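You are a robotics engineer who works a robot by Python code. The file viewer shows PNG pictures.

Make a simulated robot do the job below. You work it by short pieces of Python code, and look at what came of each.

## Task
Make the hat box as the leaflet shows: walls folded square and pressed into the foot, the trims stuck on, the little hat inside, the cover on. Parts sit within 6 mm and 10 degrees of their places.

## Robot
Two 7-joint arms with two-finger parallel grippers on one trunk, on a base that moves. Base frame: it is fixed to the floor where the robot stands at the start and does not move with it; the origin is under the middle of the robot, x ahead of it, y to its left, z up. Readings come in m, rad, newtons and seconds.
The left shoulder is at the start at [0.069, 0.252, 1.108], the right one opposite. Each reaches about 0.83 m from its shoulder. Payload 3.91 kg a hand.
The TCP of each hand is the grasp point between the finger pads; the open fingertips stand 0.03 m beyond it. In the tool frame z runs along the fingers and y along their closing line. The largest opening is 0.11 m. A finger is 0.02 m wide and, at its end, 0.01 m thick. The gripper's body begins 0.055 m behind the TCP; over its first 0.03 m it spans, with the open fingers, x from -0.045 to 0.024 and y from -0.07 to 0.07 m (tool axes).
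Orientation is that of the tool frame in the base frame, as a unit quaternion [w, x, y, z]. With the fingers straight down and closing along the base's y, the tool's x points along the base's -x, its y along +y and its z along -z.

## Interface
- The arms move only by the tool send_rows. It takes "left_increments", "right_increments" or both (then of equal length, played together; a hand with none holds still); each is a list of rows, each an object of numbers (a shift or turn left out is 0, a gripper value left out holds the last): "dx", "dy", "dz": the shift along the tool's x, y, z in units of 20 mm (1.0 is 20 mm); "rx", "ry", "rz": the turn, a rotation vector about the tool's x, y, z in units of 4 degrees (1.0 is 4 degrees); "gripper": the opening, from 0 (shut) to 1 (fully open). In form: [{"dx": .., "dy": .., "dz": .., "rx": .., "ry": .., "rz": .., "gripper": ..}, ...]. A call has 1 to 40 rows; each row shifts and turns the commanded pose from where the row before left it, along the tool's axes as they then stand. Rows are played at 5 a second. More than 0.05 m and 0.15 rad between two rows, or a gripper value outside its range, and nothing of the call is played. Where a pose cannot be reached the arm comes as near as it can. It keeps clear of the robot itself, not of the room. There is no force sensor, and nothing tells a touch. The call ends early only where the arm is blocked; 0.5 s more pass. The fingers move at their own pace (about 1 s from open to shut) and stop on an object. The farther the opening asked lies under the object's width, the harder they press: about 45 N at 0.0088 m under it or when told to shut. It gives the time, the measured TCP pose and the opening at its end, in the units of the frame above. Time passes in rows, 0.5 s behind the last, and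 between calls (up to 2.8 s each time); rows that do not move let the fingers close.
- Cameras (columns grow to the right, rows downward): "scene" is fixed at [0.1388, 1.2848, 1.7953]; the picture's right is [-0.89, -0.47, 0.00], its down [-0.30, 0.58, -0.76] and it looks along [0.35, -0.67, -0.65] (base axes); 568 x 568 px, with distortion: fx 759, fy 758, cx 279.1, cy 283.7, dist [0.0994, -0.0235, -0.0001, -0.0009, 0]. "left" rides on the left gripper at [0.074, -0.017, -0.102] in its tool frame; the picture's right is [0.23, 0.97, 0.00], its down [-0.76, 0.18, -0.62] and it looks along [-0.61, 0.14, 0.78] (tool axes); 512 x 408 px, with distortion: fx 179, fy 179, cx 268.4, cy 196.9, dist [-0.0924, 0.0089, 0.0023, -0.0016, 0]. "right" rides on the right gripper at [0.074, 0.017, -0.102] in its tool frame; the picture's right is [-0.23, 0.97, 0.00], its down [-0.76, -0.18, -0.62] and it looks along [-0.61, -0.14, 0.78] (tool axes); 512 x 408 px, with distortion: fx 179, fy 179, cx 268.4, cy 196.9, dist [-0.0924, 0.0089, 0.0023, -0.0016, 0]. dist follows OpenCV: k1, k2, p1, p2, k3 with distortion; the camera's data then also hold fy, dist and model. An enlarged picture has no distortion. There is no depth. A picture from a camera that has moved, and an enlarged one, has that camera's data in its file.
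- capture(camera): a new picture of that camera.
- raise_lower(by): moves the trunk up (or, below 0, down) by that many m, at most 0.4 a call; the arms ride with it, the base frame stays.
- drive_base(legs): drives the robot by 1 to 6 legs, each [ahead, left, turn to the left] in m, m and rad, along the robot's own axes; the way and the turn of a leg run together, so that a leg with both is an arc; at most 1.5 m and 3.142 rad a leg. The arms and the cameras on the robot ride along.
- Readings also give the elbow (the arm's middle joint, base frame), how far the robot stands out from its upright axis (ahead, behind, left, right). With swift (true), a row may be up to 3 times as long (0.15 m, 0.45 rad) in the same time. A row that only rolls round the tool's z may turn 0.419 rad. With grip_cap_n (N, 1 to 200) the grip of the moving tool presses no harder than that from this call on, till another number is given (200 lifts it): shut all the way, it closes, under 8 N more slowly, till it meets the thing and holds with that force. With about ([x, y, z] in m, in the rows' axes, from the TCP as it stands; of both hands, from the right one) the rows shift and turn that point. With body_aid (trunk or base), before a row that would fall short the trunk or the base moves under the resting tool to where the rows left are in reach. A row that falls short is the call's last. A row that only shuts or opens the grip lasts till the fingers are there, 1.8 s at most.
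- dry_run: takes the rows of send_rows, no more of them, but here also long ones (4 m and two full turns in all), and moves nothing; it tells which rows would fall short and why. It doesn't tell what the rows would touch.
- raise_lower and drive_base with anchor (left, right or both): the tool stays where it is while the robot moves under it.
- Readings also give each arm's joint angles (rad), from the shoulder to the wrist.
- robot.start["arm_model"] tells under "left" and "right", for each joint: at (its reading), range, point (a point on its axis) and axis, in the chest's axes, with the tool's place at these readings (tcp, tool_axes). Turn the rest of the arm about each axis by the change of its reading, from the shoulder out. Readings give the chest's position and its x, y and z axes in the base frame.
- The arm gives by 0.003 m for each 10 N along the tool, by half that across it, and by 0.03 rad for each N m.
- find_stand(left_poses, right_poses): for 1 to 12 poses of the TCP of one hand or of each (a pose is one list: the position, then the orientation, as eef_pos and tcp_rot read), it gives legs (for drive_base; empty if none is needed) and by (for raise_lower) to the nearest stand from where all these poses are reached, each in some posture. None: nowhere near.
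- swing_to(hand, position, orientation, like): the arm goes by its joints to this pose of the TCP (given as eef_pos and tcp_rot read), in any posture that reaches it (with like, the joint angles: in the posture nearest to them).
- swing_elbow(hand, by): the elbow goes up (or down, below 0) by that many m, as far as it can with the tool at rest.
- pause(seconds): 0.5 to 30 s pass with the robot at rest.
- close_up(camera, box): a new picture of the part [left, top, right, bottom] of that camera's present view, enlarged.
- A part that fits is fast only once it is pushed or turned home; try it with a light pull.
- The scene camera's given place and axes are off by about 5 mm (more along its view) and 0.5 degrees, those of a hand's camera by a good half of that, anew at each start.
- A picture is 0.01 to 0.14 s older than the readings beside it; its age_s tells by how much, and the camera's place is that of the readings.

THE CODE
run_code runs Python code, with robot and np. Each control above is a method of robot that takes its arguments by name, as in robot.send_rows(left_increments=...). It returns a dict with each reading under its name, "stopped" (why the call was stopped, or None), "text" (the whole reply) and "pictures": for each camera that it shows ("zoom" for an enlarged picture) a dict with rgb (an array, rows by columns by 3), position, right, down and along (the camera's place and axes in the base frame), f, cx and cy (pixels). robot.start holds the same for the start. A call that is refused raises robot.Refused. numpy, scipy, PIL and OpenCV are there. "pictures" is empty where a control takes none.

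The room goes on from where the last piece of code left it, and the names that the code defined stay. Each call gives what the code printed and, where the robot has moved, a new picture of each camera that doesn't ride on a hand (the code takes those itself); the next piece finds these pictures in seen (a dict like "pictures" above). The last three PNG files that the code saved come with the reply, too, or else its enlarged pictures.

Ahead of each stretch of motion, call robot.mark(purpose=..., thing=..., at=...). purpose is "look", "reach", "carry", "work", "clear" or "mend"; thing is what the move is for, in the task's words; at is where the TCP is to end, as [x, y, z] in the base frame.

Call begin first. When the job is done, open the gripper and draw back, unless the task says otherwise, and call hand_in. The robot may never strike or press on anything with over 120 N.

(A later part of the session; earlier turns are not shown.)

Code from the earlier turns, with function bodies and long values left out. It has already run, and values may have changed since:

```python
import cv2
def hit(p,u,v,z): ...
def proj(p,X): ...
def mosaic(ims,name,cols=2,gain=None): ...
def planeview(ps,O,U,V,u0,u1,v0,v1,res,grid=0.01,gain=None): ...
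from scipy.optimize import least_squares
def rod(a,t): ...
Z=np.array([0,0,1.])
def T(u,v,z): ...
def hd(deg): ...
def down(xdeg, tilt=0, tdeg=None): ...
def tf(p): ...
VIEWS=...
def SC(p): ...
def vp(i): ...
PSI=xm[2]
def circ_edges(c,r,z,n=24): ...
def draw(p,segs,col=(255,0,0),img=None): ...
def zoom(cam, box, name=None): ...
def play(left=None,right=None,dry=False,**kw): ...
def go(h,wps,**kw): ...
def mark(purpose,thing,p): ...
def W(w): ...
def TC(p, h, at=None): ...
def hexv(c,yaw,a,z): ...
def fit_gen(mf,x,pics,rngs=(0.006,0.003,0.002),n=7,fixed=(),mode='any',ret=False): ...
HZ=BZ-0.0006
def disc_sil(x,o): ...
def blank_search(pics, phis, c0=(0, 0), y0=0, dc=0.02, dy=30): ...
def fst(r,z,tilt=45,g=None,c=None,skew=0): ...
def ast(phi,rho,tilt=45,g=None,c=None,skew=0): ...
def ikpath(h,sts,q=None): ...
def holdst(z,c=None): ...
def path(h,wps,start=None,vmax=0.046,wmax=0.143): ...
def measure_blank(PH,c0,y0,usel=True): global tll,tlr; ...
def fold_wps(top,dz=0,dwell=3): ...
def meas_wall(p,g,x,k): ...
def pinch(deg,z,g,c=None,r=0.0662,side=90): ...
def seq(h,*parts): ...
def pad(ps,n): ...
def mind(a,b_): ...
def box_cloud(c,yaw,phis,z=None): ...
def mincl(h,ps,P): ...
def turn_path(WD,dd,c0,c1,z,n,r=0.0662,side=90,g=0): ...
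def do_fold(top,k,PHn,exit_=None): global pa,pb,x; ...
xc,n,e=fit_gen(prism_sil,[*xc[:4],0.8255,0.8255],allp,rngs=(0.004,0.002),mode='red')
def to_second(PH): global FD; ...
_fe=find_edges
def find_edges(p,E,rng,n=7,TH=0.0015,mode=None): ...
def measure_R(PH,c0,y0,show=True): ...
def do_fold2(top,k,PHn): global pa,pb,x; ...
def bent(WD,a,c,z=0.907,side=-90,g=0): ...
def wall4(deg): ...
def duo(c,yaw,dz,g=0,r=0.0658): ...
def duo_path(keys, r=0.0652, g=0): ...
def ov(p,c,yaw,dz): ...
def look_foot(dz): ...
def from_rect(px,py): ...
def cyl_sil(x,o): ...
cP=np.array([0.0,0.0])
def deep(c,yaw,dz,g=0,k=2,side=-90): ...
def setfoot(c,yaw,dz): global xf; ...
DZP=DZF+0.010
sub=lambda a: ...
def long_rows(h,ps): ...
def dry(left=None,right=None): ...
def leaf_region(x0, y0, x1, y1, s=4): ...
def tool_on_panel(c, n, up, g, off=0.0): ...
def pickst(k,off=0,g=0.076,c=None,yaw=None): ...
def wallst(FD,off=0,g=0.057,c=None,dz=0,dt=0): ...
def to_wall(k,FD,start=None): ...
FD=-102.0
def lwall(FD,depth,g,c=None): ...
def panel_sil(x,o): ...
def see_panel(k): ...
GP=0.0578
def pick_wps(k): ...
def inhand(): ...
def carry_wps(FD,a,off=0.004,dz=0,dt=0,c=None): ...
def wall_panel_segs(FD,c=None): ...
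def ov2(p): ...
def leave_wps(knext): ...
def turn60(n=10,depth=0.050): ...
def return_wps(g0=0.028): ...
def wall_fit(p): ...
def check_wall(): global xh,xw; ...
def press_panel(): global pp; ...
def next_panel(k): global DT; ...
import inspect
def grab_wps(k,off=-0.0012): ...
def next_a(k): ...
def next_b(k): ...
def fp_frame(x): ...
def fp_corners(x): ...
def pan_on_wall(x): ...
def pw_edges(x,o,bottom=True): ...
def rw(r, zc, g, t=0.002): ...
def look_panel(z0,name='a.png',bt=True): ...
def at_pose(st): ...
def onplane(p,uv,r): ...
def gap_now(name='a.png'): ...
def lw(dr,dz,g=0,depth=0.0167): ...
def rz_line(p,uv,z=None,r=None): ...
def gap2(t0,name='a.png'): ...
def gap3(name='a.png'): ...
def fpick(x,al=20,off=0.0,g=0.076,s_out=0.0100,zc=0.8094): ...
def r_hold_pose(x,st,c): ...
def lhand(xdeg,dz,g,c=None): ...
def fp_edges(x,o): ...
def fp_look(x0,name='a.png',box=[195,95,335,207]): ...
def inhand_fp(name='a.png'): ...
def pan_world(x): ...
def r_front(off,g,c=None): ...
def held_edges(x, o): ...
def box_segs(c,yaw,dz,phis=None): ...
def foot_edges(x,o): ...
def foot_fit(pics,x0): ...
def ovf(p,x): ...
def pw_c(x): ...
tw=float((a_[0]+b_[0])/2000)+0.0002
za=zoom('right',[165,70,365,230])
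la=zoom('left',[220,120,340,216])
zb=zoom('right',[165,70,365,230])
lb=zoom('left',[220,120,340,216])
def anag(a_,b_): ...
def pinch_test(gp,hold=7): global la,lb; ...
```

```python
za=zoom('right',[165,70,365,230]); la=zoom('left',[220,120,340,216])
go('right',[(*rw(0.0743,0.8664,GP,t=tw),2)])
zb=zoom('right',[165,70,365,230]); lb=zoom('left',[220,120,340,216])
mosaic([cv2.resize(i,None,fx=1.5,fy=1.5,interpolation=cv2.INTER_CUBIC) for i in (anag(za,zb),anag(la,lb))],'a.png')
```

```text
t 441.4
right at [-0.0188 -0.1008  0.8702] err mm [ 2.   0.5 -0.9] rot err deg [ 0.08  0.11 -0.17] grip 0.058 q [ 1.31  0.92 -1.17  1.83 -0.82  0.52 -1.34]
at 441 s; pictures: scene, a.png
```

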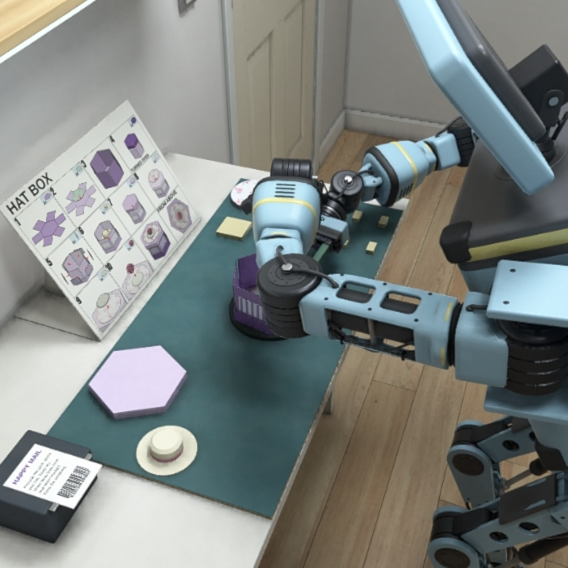

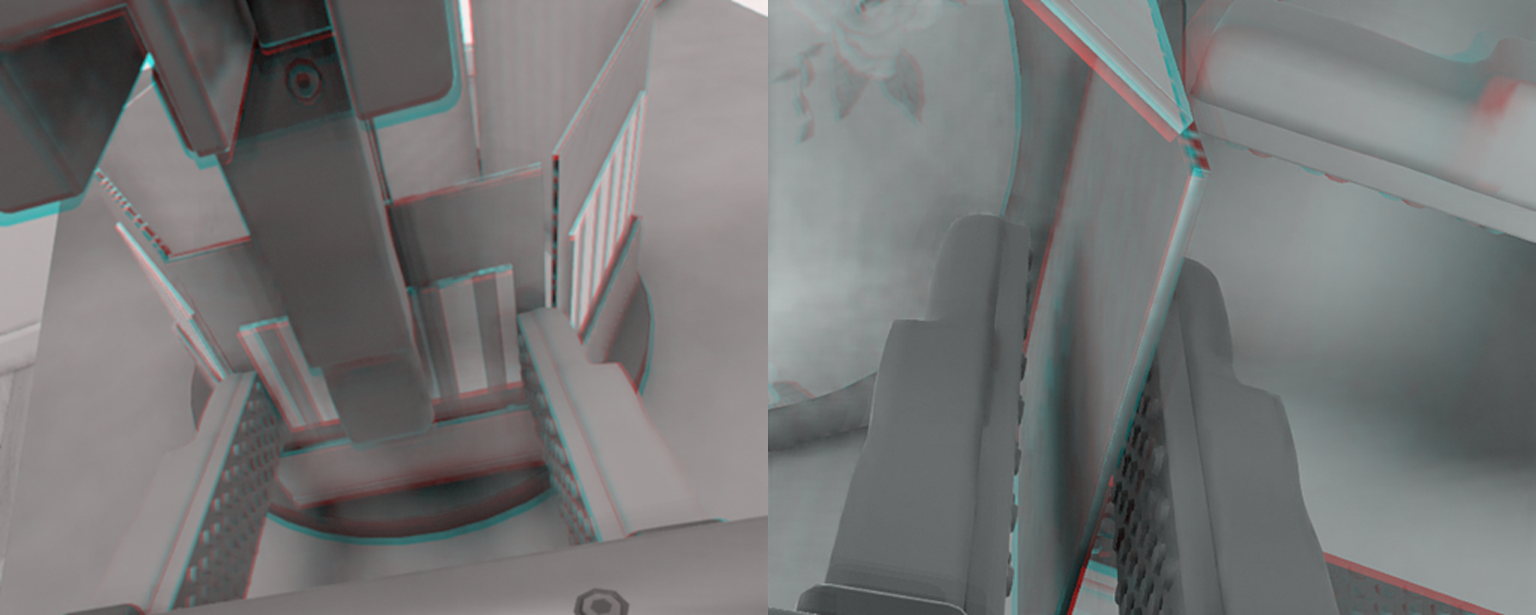

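```python
RPARK=wallst(FD,0.13,0.076,dz=0.035)
pr_=path('right',[(None,None,W(0.076),1),(*wallst(FD,0.03,0.076,dz=0.003),4),(*RPARK,6)])
pl_=path('left',[(None,None,W(0.022),1),(None,None,None,2),(*lw(0.0025,0,0.022,0.0135),4),(None,None,W(0.006),1),(None,None,0,1),(None,None,None,2)])
s=np.linspace(0,1,29)[1:]; s=0.75*s+0.25*(3*s**2-2*s**3)
tp=[]
for k_ in s:
    d=FD-198*k_; p_,R_,g_=lwall(d,0.0135,0); tp.append((p_+hd(d)*0.0025*max(0,1-k_*5),R_,g_))
print(len(pl_),len(pr_),mind(pl_+tp,pr_)); dry(left=pl_+tp,right=pr_)
mark('clear','striped panel',RPARK[0])
play(left=pl_,right=pr_)
zb=zoom('right',[200,50,320,146],'a.png')
```

```text
11 11 27.6
dry: every row is in reach
t 444.3
left at [-0.017  -0.0659  0.9156] err mm [-2.8  0.9 -0.9] rot err deg [ 0.    0.   -0.31] grip 0.0001 q [ 1.98 -0.02 -1.47  1.32 -1.69  1.64  1.12]
right at [-0.0437 -0.2184  0.907 ] err mm [ 2.6 -0.6  1.8] rot err deg [ 0.08  0.11 -0.17] grip 0.0761 q [ 1.17  1.21 -0.98  1.88 -0.56  0.74 -1.54]
at 444 s; pictures: scene, a.png
```

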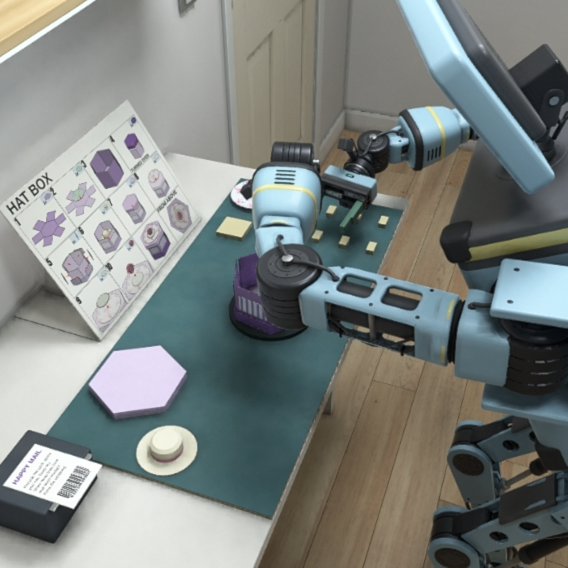

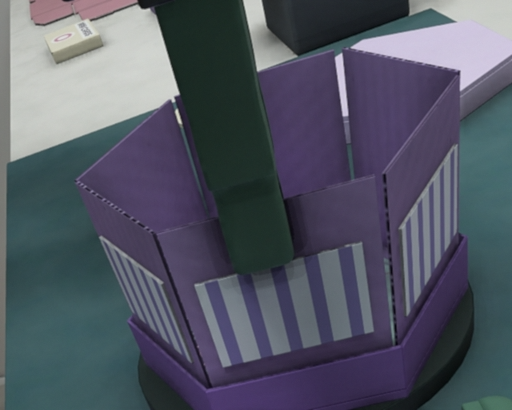

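```python
zh=SC(zoom('scene',[127,410,207,490])); zc_=SC(zoom('scene',[80,325,195,440]))
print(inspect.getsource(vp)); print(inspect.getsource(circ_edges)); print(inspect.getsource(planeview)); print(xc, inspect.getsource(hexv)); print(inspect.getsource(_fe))
pv=vp(len(VIEWS)-1)
mosaic([zh['rgb'],zc_['rgb'],pv['rgb']],'a.png')
```

```text
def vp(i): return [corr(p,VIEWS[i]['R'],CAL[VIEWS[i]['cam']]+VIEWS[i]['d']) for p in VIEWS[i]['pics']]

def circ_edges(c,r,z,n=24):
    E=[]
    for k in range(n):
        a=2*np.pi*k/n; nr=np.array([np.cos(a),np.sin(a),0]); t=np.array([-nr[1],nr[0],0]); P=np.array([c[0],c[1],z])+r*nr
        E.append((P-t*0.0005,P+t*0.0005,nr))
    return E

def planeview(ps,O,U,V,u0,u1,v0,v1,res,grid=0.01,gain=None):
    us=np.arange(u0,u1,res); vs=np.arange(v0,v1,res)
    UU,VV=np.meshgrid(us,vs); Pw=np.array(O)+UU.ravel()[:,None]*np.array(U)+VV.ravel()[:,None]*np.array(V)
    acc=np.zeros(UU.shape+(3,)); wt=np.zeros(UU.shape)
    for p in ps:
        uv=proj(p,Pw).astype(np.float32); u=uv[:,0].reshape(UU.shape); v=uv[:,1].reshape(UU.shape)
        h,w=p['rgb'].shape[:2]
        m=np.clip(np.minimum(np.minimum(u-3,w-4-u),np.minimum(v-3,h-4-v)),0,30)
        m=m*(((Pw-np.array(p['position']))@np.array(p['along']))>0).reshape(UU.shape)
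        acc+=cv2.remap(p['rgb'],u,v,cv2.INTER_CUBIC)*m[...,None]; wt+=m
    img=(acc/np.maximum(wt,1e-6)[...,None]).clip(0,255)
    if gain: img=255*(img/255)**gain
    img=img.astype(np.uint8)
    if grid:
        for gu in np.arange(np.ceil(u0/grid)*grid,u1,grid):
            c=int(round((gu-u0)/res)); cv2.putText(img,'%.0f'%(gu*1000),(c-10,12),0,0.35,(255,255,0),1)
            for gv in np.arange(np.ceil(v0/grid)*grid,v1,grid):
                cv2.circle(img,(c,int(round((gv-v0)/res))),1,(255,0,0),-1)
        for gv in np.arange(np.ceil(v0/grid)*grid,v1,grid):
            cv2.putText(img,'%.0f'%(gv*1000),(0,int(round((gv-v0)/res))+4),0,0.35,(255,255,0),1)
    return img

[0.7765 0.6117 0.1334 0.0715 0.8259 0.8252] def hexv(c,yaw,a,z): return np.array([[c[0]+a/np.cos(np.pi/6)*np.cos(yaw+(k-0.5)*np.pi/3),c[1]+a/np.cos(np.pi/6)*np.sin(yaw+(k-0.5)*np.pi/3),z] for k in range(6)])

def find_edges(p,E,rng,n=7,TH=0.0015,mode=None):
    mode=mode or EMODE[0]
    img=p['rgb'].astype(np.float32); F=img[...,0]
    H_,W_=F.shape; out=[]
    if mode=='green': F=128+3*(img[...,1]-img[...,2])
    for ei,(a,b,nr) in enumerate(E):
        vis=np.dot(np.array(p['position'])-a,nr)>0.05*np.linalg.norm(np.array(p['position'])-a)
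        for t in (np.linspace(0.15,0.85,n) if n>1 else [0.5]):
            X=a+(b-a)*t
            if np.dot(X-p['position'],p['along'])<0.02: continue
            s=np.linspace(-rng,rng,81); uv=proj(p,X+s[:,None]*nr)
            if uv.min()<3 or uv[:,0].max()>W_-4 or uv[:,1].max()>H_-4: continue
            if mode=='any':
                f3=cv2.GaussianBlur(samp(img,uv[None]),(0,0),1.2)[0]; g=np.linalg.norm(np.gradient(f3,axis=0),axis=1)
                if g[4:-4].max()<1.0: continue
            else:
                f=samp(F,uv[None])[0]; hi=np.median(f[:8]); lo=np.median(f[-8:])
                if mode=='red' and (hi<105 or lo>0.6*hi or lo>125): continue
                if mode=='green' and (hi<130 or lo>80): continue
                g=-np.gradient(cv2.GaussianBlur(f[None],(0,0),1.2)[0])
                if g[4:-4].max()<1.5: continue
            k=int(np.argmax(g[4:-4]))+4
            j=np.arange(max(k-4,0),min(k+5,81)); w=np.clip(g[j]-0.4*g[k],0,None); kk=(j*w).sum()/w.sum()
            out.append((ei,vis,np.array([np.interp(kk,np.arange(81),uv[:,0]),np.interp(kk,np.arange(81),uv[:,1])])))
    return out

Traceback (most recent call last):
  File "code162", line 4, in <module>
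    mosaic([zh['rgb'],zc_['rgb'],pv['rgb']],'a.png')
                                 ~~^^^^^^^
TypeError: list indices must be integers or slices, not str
at 444 s; pictures: 768_zoom.png, 769_zoom.png
```

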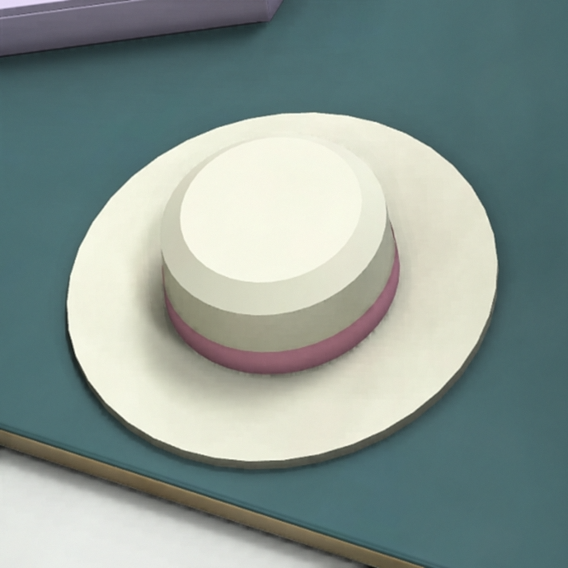

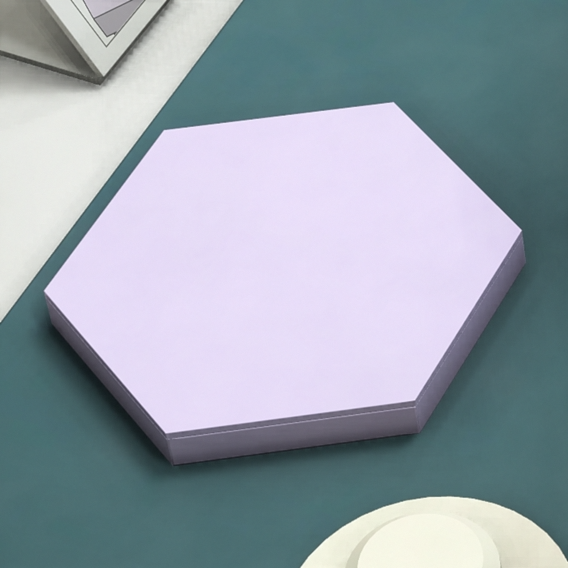

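```python
c0=hit(zh,283,287,0.8114); print(tf(c0))
xb,n,e=fit_gen(disc_sil,[c0[0],c0[1],0.8114,0.047],[zh],rngs=(0.004,0.002,0.001),n=1,mode='red',fixed=(2,)); HAT=tf(np.r_[xb[:2],xb[2]]); print('brim',HAT,xb[3],n,e)
# heights on the axis
def zax(p,c,uv):
    zs=np.linspace(0.80,0.88,801); d=np.linalg.norm(proj(p,np.c_[np.full(801,c[0]),np.full(801,c[1]),zs])-uv,axis=1); return zs[d.argmin()],d.min().round(1)
print('top',zax(zh,xb,(271,209)))
zt=zax(zh,xb,(271,209))[0]
sg=lambda r,z:[(a,b_) for a,b_ in zip([np.r_[xb[0]+r*np.cos(t),xb[1]+r*np.sin(t),z] for t in np.linspace(0,6.2832,49)[:-1]],[np.r_[xb[0]+r*np.cos(t),xb[1]+r*np.sin(t),z] for t in np.linspace(0,6.2832,49)[1:]])]
im=draw(zh,sg(xb[3],0.8114)+sg(0.0192,zt)+sg(0.0242,zt-0.006)+sg(0.025,0.8195)+sg(0.0255,0.8145))
mosaic([cv2.resize(im,None,fx=1.6,fy=1.6)],'a.png',cols=1)
```

```text
[0.0389 0.3661 0.8114]
brim [0.0398 0.3647 0.8114] 0.04791126345482583 48 0.03
top (np.float64(0.8371000000000001), np.float64(0.5))
at 444 s; pictures: a.png
```

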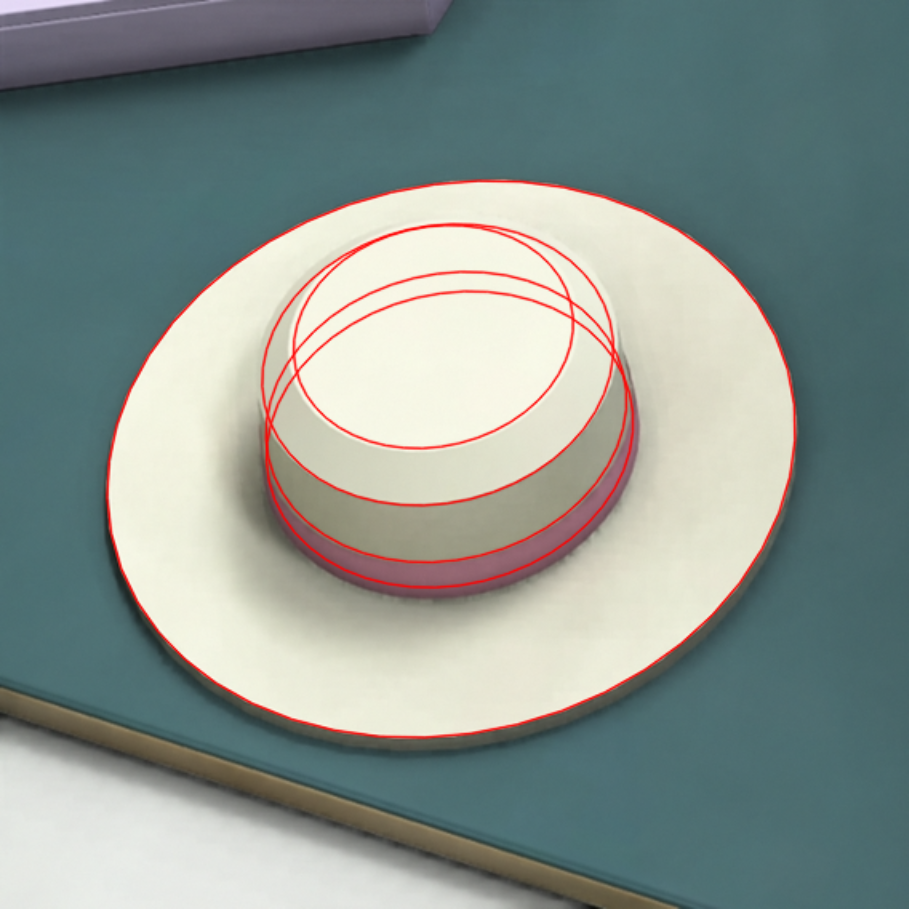

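```python
mark('work','hat box',tp[-1][0])
pl_=tp+path('left',[(None,None,W(0.026),1),(None,None,None,1)],start=tp[-1])
play(left=pl_)
HX=-100; ZH=0.8445
def hatst(c,z,g): return (T(c[0],c[1],z),down(HX),W(g))
pl_=path('left',[(*lwall(FD-198,-0.016,0.026),3),(T(0.038,0.20,0.945),down(-160),W(0.06),8),(*hatst(HAT,ZH+0.045,0.072),9),(*hatst(HAT,ZH,0.072),5),(None,None,W(0.047),1),(None,None,None,3)])
BC=box_cloud(cP,0,[89]*6,HZ+DZP); print(len(pl_),mincl('left',pl_,BC)); dry(left=pl_)
mark('reach','little hat',pl_[-1][0])
play(left=pl_)
zs=SC(zoom('scene',[220,245,325,350])); zr=TC(zoom('right',[195,45,325,170]),'right'); zl=TC(zoom('left',[140,40,390,240]),'left')
mosaic([cv2.resize(i['rgb'],None,fx=1.4,fy=1.4,interpolation=cv2.INTER_CUBIC) for i in (zs,zr,zl)],'a.png',gain=0.7)
```

```text
t 451.0
left at [0.0327 0.0569 0.916 ] err mm [-0.2 -0.1 -0.5] rot err deg [ 0.    0.   -0.31] grip 0.0261 q [ 2.01  0.28 -1.51  1.43 -1.63  1.61 -2.52]
31 [12, 15, 20, 20, 17, 16, 17, 27, 43, 60, 78, 94, 112, 134, 157, 163, 171, 181, 192, 202, 208, 208, 204, 201, 197, 195, 195, 195, 195, 195, 195]
dry: every row is in reach
t 457.8
left at [0.0387 0.3651 0.8446] err mm [-1.   0.4  0.1] rot err deg [-0.08  0.08 -0.06] grip 0.0499 q [ 1.83  0.92 -1.46  1.51 -1.71  1.48 -1.16]
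at 458 s; pictures: scene, a.png
```

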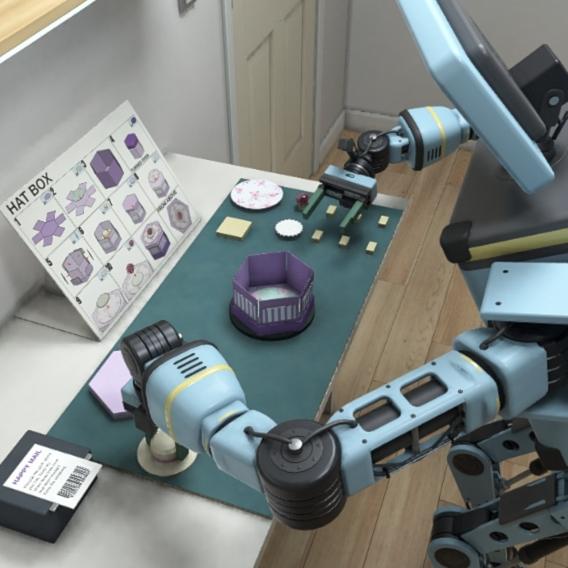

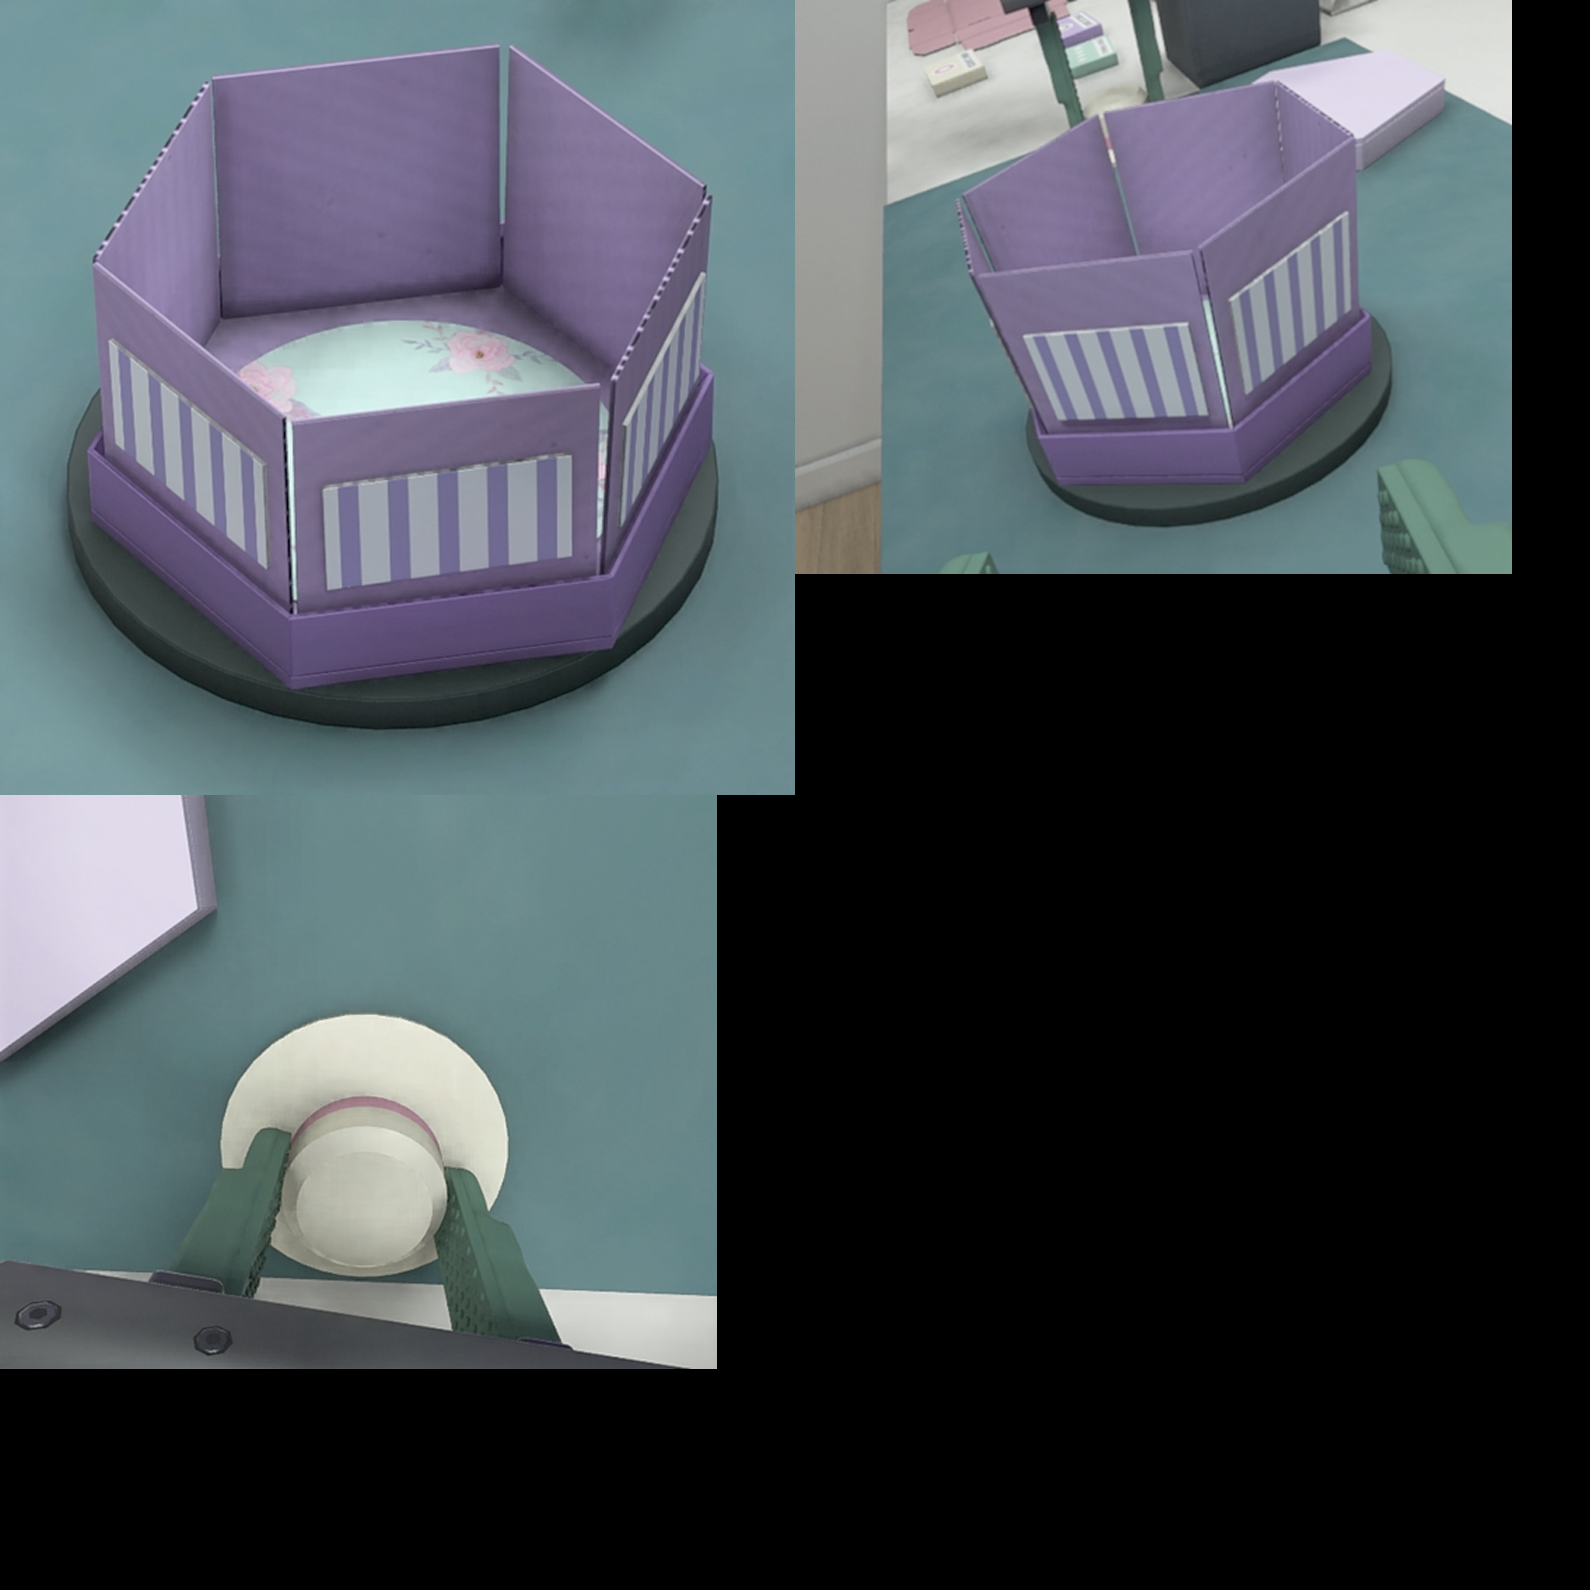

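```python
def h14(p,uv,z,off=(0,0)): return tf(hit(p,(uv[0]-off[0])/1.4-0.14,(uv[1]-off[1])/1.4-0.14,z))
fc=[h14(zs,uv,0.8185) for uv in ((91,520),(293,688),(613,648))]+[h14(zs,uv,0.8426) for uv in ((88,448),(293,617),(615,574),(714,369))]
ang=[30,90,150,30,90,150,210]
s=least_squares(lambda x:np.concatenate([f[:2]-x[:2]-x[3]*np.array([np.cos(np.radians(a_)+x[2]),np.sin(np.radians(a_)+x[2])]) for f,a_ in zip(fc,ang)]),[0,0,0,0.0797]); xF=s.x; print('foot',(xF[:2]*1000).round(1),np.degrees(xF[2]).round(2),xF[3]*np.cos(np.pi/6),(s.fun*1000).round(1))
tops={60:((98,265),(285,419)),120:((294,422),(599,384)),180:((615,379),(712,196)),240:((706,185),(510,45)),300:((500,45),(213,77)),0:((209,80),(95,259))}
TOP={}
for d,(a_,b_) in tops.items():
    P=[h14(zs,uv,0.9025)[:2]-xF[:2] for uv in (a_,b_)]; n=np.array([np.cos(np.radians(d)+xF[2]),np.sin(np.radians(d)+xF[2])]); t=np.array([-n[1],n[0]])
    TOP[d]=np.mean([q@n for q in P]); print(d,'r',[round(q@n*1000,1) for q in P],'t',[round(q@t*1000,1) for q in P])
xhat,n,e=fit_gen(disc_sil,[*T(*HAT)[:2],0.8114,0.0479],[zl],rngs=(0.004,0.002,0.001),n=1,mode='red',fixed=(3,)); print('hat in left frame',tf(np.r_[xhat[:2],xhat[2]]),n,e)
SV={k:SC(zoom('scene',b_)) for k,b_ in (('disc',[222,160,292,230]),('doily',[268,208,310,250]),('rose',[283,181,323,221]))}
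mosaic([v['rgb'] for v in SV.values()],'a.png',cols=3)
```

```text
foot [-4.   1.9] 0.83 0.0692328151018477 [ 0.2  0.1 -0.  -0.1 -0.   0.8  0.  -0.3 -0.6 -0.1  0.1 -0.1  0.3 -0.2]
60 r [np.float64(65.2), np.float64(66.4)] t [np.float64(-36.5), np.float64(36.7)]
120 r [np.float64(66.4), np.float64(66.5)] t [np.float64(-37.3), np.float64(35.8)]
180 r [np.float64(67.3), np.float64(68.3)] t [np.float64(-36.8), np.float64(35.8)]
240 r [np.float64(66.9), np.float64(67.1)] t [np.float64(-37.2), np.float64(36.8)]
300 r [np.float64(65.8), np.float64(66.5)] t [np.float64(-37.2), np.float64(36.3)]
0 r [np.float64(65.2), np.float64(65.8)] t [np.float64(-38.0), np.float64(36.4)]
hat in left frame [0.0402 0.3655 0.8118] 36 0.04
at 458 s; pictures: a.png
```

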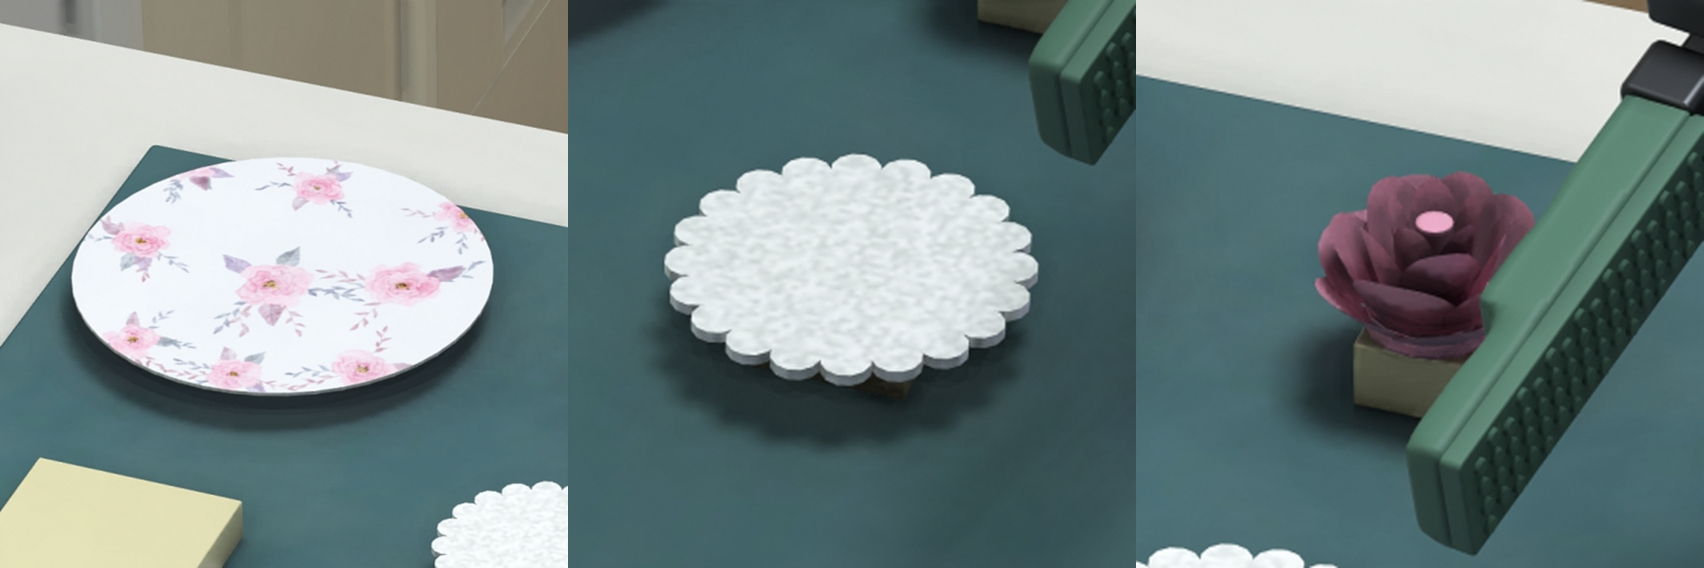

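```python
cB6=np.array([-0.0043,0.0019]); cH6=cB6-np.array([0.0004,0.0008])
pl_=path('left',[(*hatst(HAT+np.array([-0.003,-0.02,0]),ZH+0.06,0.047),4),(*hatst((0.015,0.15),0.968,0.047),7),(*hatst(cH6,0.955,0.047),7),(*hatst(cH6,0.875,0.047),5),(*hatst(cH6,0.8608,0.047),3)])
BC=box_cloud(cB6,0.8,[88.7]*6,HZ+DZP); print(mincl('left',pl_,BC))
cl=[]
for p_,R_,g_ in pl_:
    q=BC-(p_-Z*(ZH-0.8084)); d=np.maximum(np.hypot(q[:,0],q[:,1])-0.048,np.maximum(-q[:,2],q[:,2]-0.003)); cl.append(round(d.min()*1000))
print(cl); assert min(cl)>9
mark('carry','little hat',pl_[-1][0])
play(left=pl_)
zl=TC(zoom('left',[120,20,420,260]),'left')
xh6,n,e=fit_gen(disc_sil,[*T(*cB6,0)[:2],0.8278,0.0479],[zl],rngs=(0.003,0.002,0.001),n=1,mode='any',fixed=(2,3)); print('hat',tf(np.r_[xh6[:2],xh6[2]]),n,e)
mosaic([cv2.resize(i,None,fx=1.5,fy=1.5,interpolation=cv2.INTER_CUBIC) for i in (draw(zl,box_segs(cB6,0.8,DZP,[88.7]*6)),zl['rgb'])],'a.png',gain=0.7)
```

```text
[193, 194, 195, 195, 190, 180, 168, 160, 130, 101, 77, 56, 40, 35, 34, 39, 43, 41, 36, 32, 28, 27, 27, 21, 16, 14]
[240, 236, 229, 222, 208, 184, 155, 121, 86, 54, 29, 29, 28, 27, 25, 23, 20, 18, 18, 17, 17, 16, 16, 16, 16, 16]
t 463.4
left at [-0.0047  0.0031  0.8606] err mm [ 0.   2.  -0.2] rot err deg [-0.08  0.08 -0.06] grip 0.0499 q [ 1.9   0.17 -1.51  1.46 -1.75  1.58 -0.46]
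hat [-0.0043  0.002   0.8278] 27 0.05
at 463 s; pictures: scene, a.png
```

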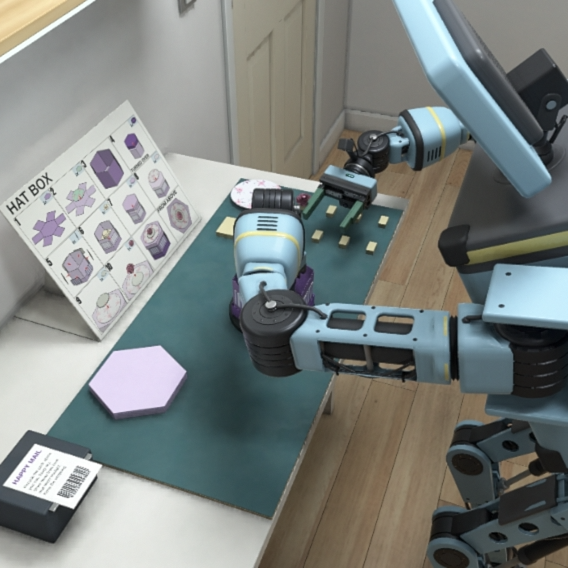

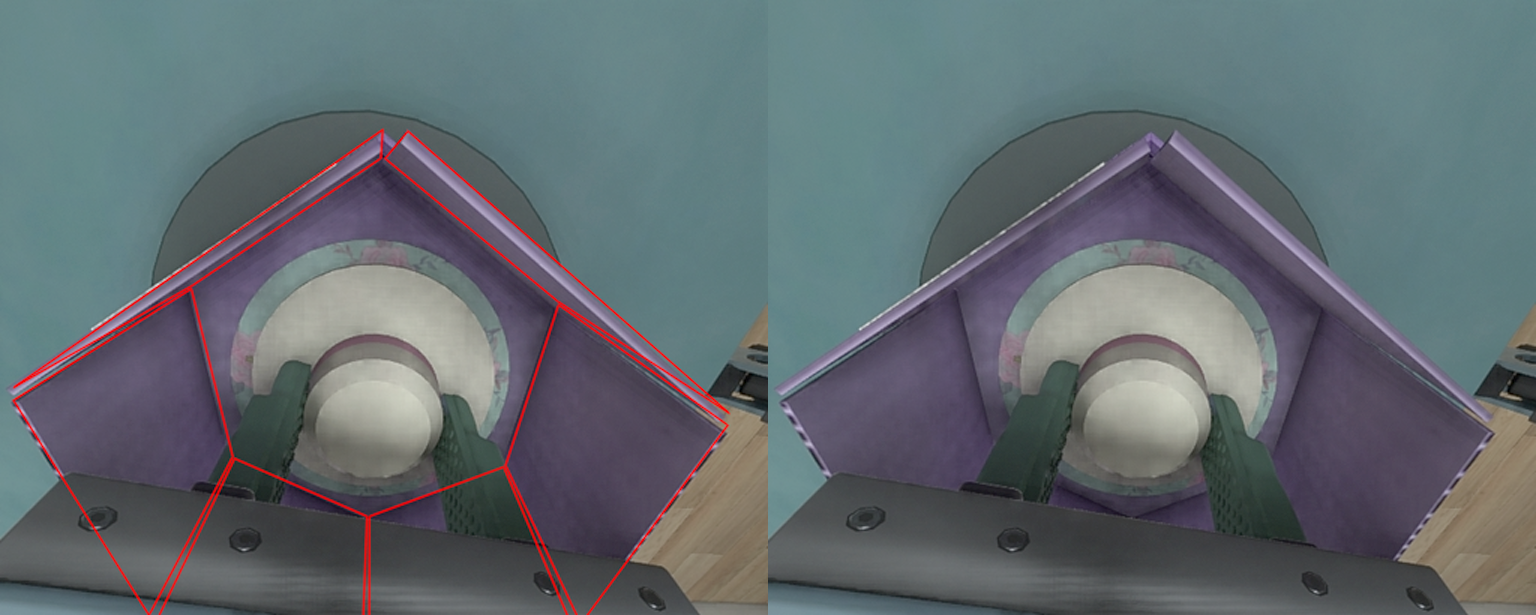

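```python
COV=tf(np.r_[xc[:2],xc[4]]); CY=np.degrees(xc[2]-PSI); print(COV,CY)
def covst(c,yaw,z,g,a=0.0564):
    return (T(c[0],c[1],z)-hd(yaw)*(a+0.0097),down(yaw),W(g))
ZC=0.8392
mark('carry','little hat',hatst(cH6,0.858,0.047)[0])
go('left',[(*hatst(cH6,0.8580,0.047),2),(None,None,None,2),(*hatst(cH6,0.8605,0.047),1),(None,None,W(0.064),1),(None,None,None,1)])
pl_=path('left',[(*hatst(cH6,0.950,0.064),5),(T(0.03,0.10,0.955),down(-55),W(0.095),7),(*covst(COV,CY,ZC+0.03,0.1101),9)])
print(mincl('left',pl_,BC)); dry(left=pl_)
mark('reach','cover',covst(COV,CY,ZC,0.11)[0])
play(left=pl_)
def cov_edges(x,o):
    # top outline of the cover: centre u,v,z, yaw, pitch (far side down), roll
    y=np.degrees(x[3]); M=rod(hd(y+90),x[4])@rod(hd(y),x[5]); c=T(*x[:3]); E=[]
    for k in range(6):
        n=M@hd(y+60*k); t=M@hd(y+60*k+90); E.append((c+n*0.0715-t*0.0413,c+n*0.0715+t*0.0413,n))
    return E
def cov_look(x0,name='a.png',at=None,fixed=(),cam='left',box=[110,0,420,248],rngs=(0.004,0.002,0.001)):
    z=zoom(cam,box); p=TC(z,cam,at=at)
    x,n,e=fit_gen(cov_edges,x0,[p],rngs=rngs,n=11,mode='any',fixed=fixed); print('cover',x[:3].round(4),np.degrees(x[3:]).round(1),n,e)
    mosaic([cv2.resize(i,None,fx=1.5,fy=1.5,interpolation=cv2.INTER_CUBIC) for i in (draw(p,[e_[:2] for e_ in cov_edges(x,None)]),z['rgb'])],name); return x
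xcv=cov_look([*COV,np.radians(CY),0,0],fixed=(4,5))
zs=zoom('scene',[220,245,325,350],'b.png')
```

```text
[0.1497 0.255  0.8259] -0.03296499880694195
t 465.1
left at [-0.0037  0.0033  0.8596] err mm [ 1.   2.2 -0.9] rot err deg [-0.08  0.08 -0.06] grip 0.0635 q [ 1.9   0.17 -1.51  1.46 -1.75  1.58 -0.46]
[17, 19, 24, 26, 31, 30, 28, 26, 24, 25, 25, 25, 25, 22, 20, 37, 58, 78, 98, 112, 123, 126]
dry: every row is in reach
t 470.4
left at [0.0839 0.2549 0.8686] err mm [ 0.4 -0.2 -0.6] rot err deg [ 0.01 -0.11  0.07] grip 0.1086 q [ 1.88  0.63 -1.4   1.36 -1.74  1.59  0.71]
cover [0.1504 0.2558 0.8269] [0.1 0.  0. ] 48 0.07
at 470 s; pictures: scene, a.png, b.png
```

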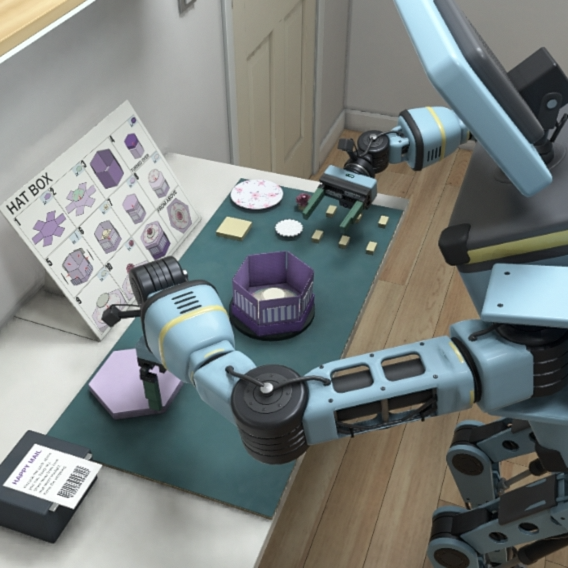

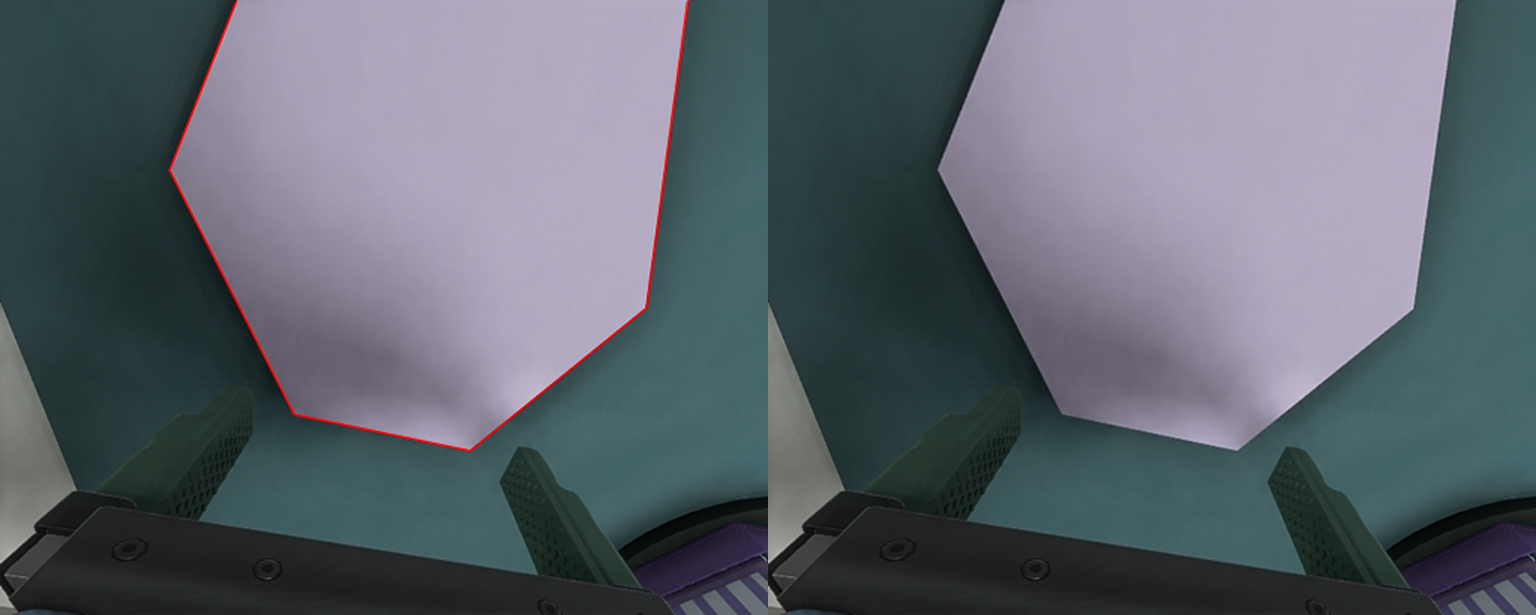

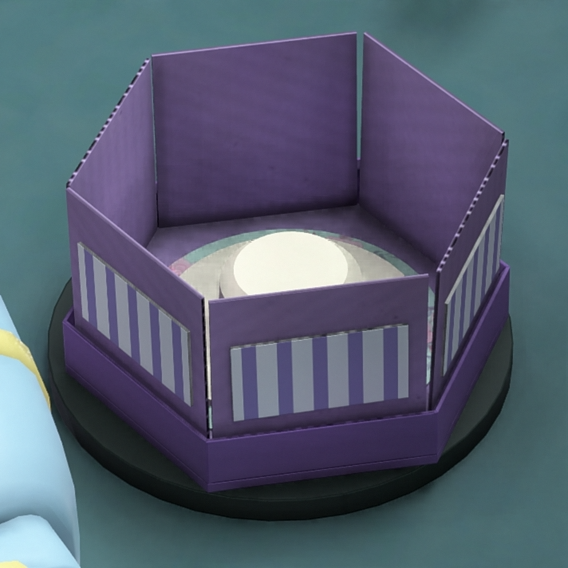

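```python
stc=covst(xcv[:2],np.degrees(xcv[3]),ZC+0.0008,0.1101)
go('left',[(*stc,4),(None,None,W(0.0968),1),(None,None,None,4)])
xcv2=cov_look(xcv,fixed=(4,5),rngs=(0.006,0.003,0.001)); print((xcv2[:3]-xcv[:3])*1000)
```

```text
t 472.8
left at [0.0841 0.255  0.8411] err mm [-0.2 -0.6  1.1] rot err deg [-0.11 -0.12 -0.21] grip 0.0967 q [ 1.83  0.62 -1.41  1.34 -1.76  1.54  0.71]
cover [0.1533 0.2558 0.825 ] [-0.5  0.   0. ] 43 0.06
[ 2.9445  0.0506 -1.91  ]
at 473 s; pictures: scene, a.png
```

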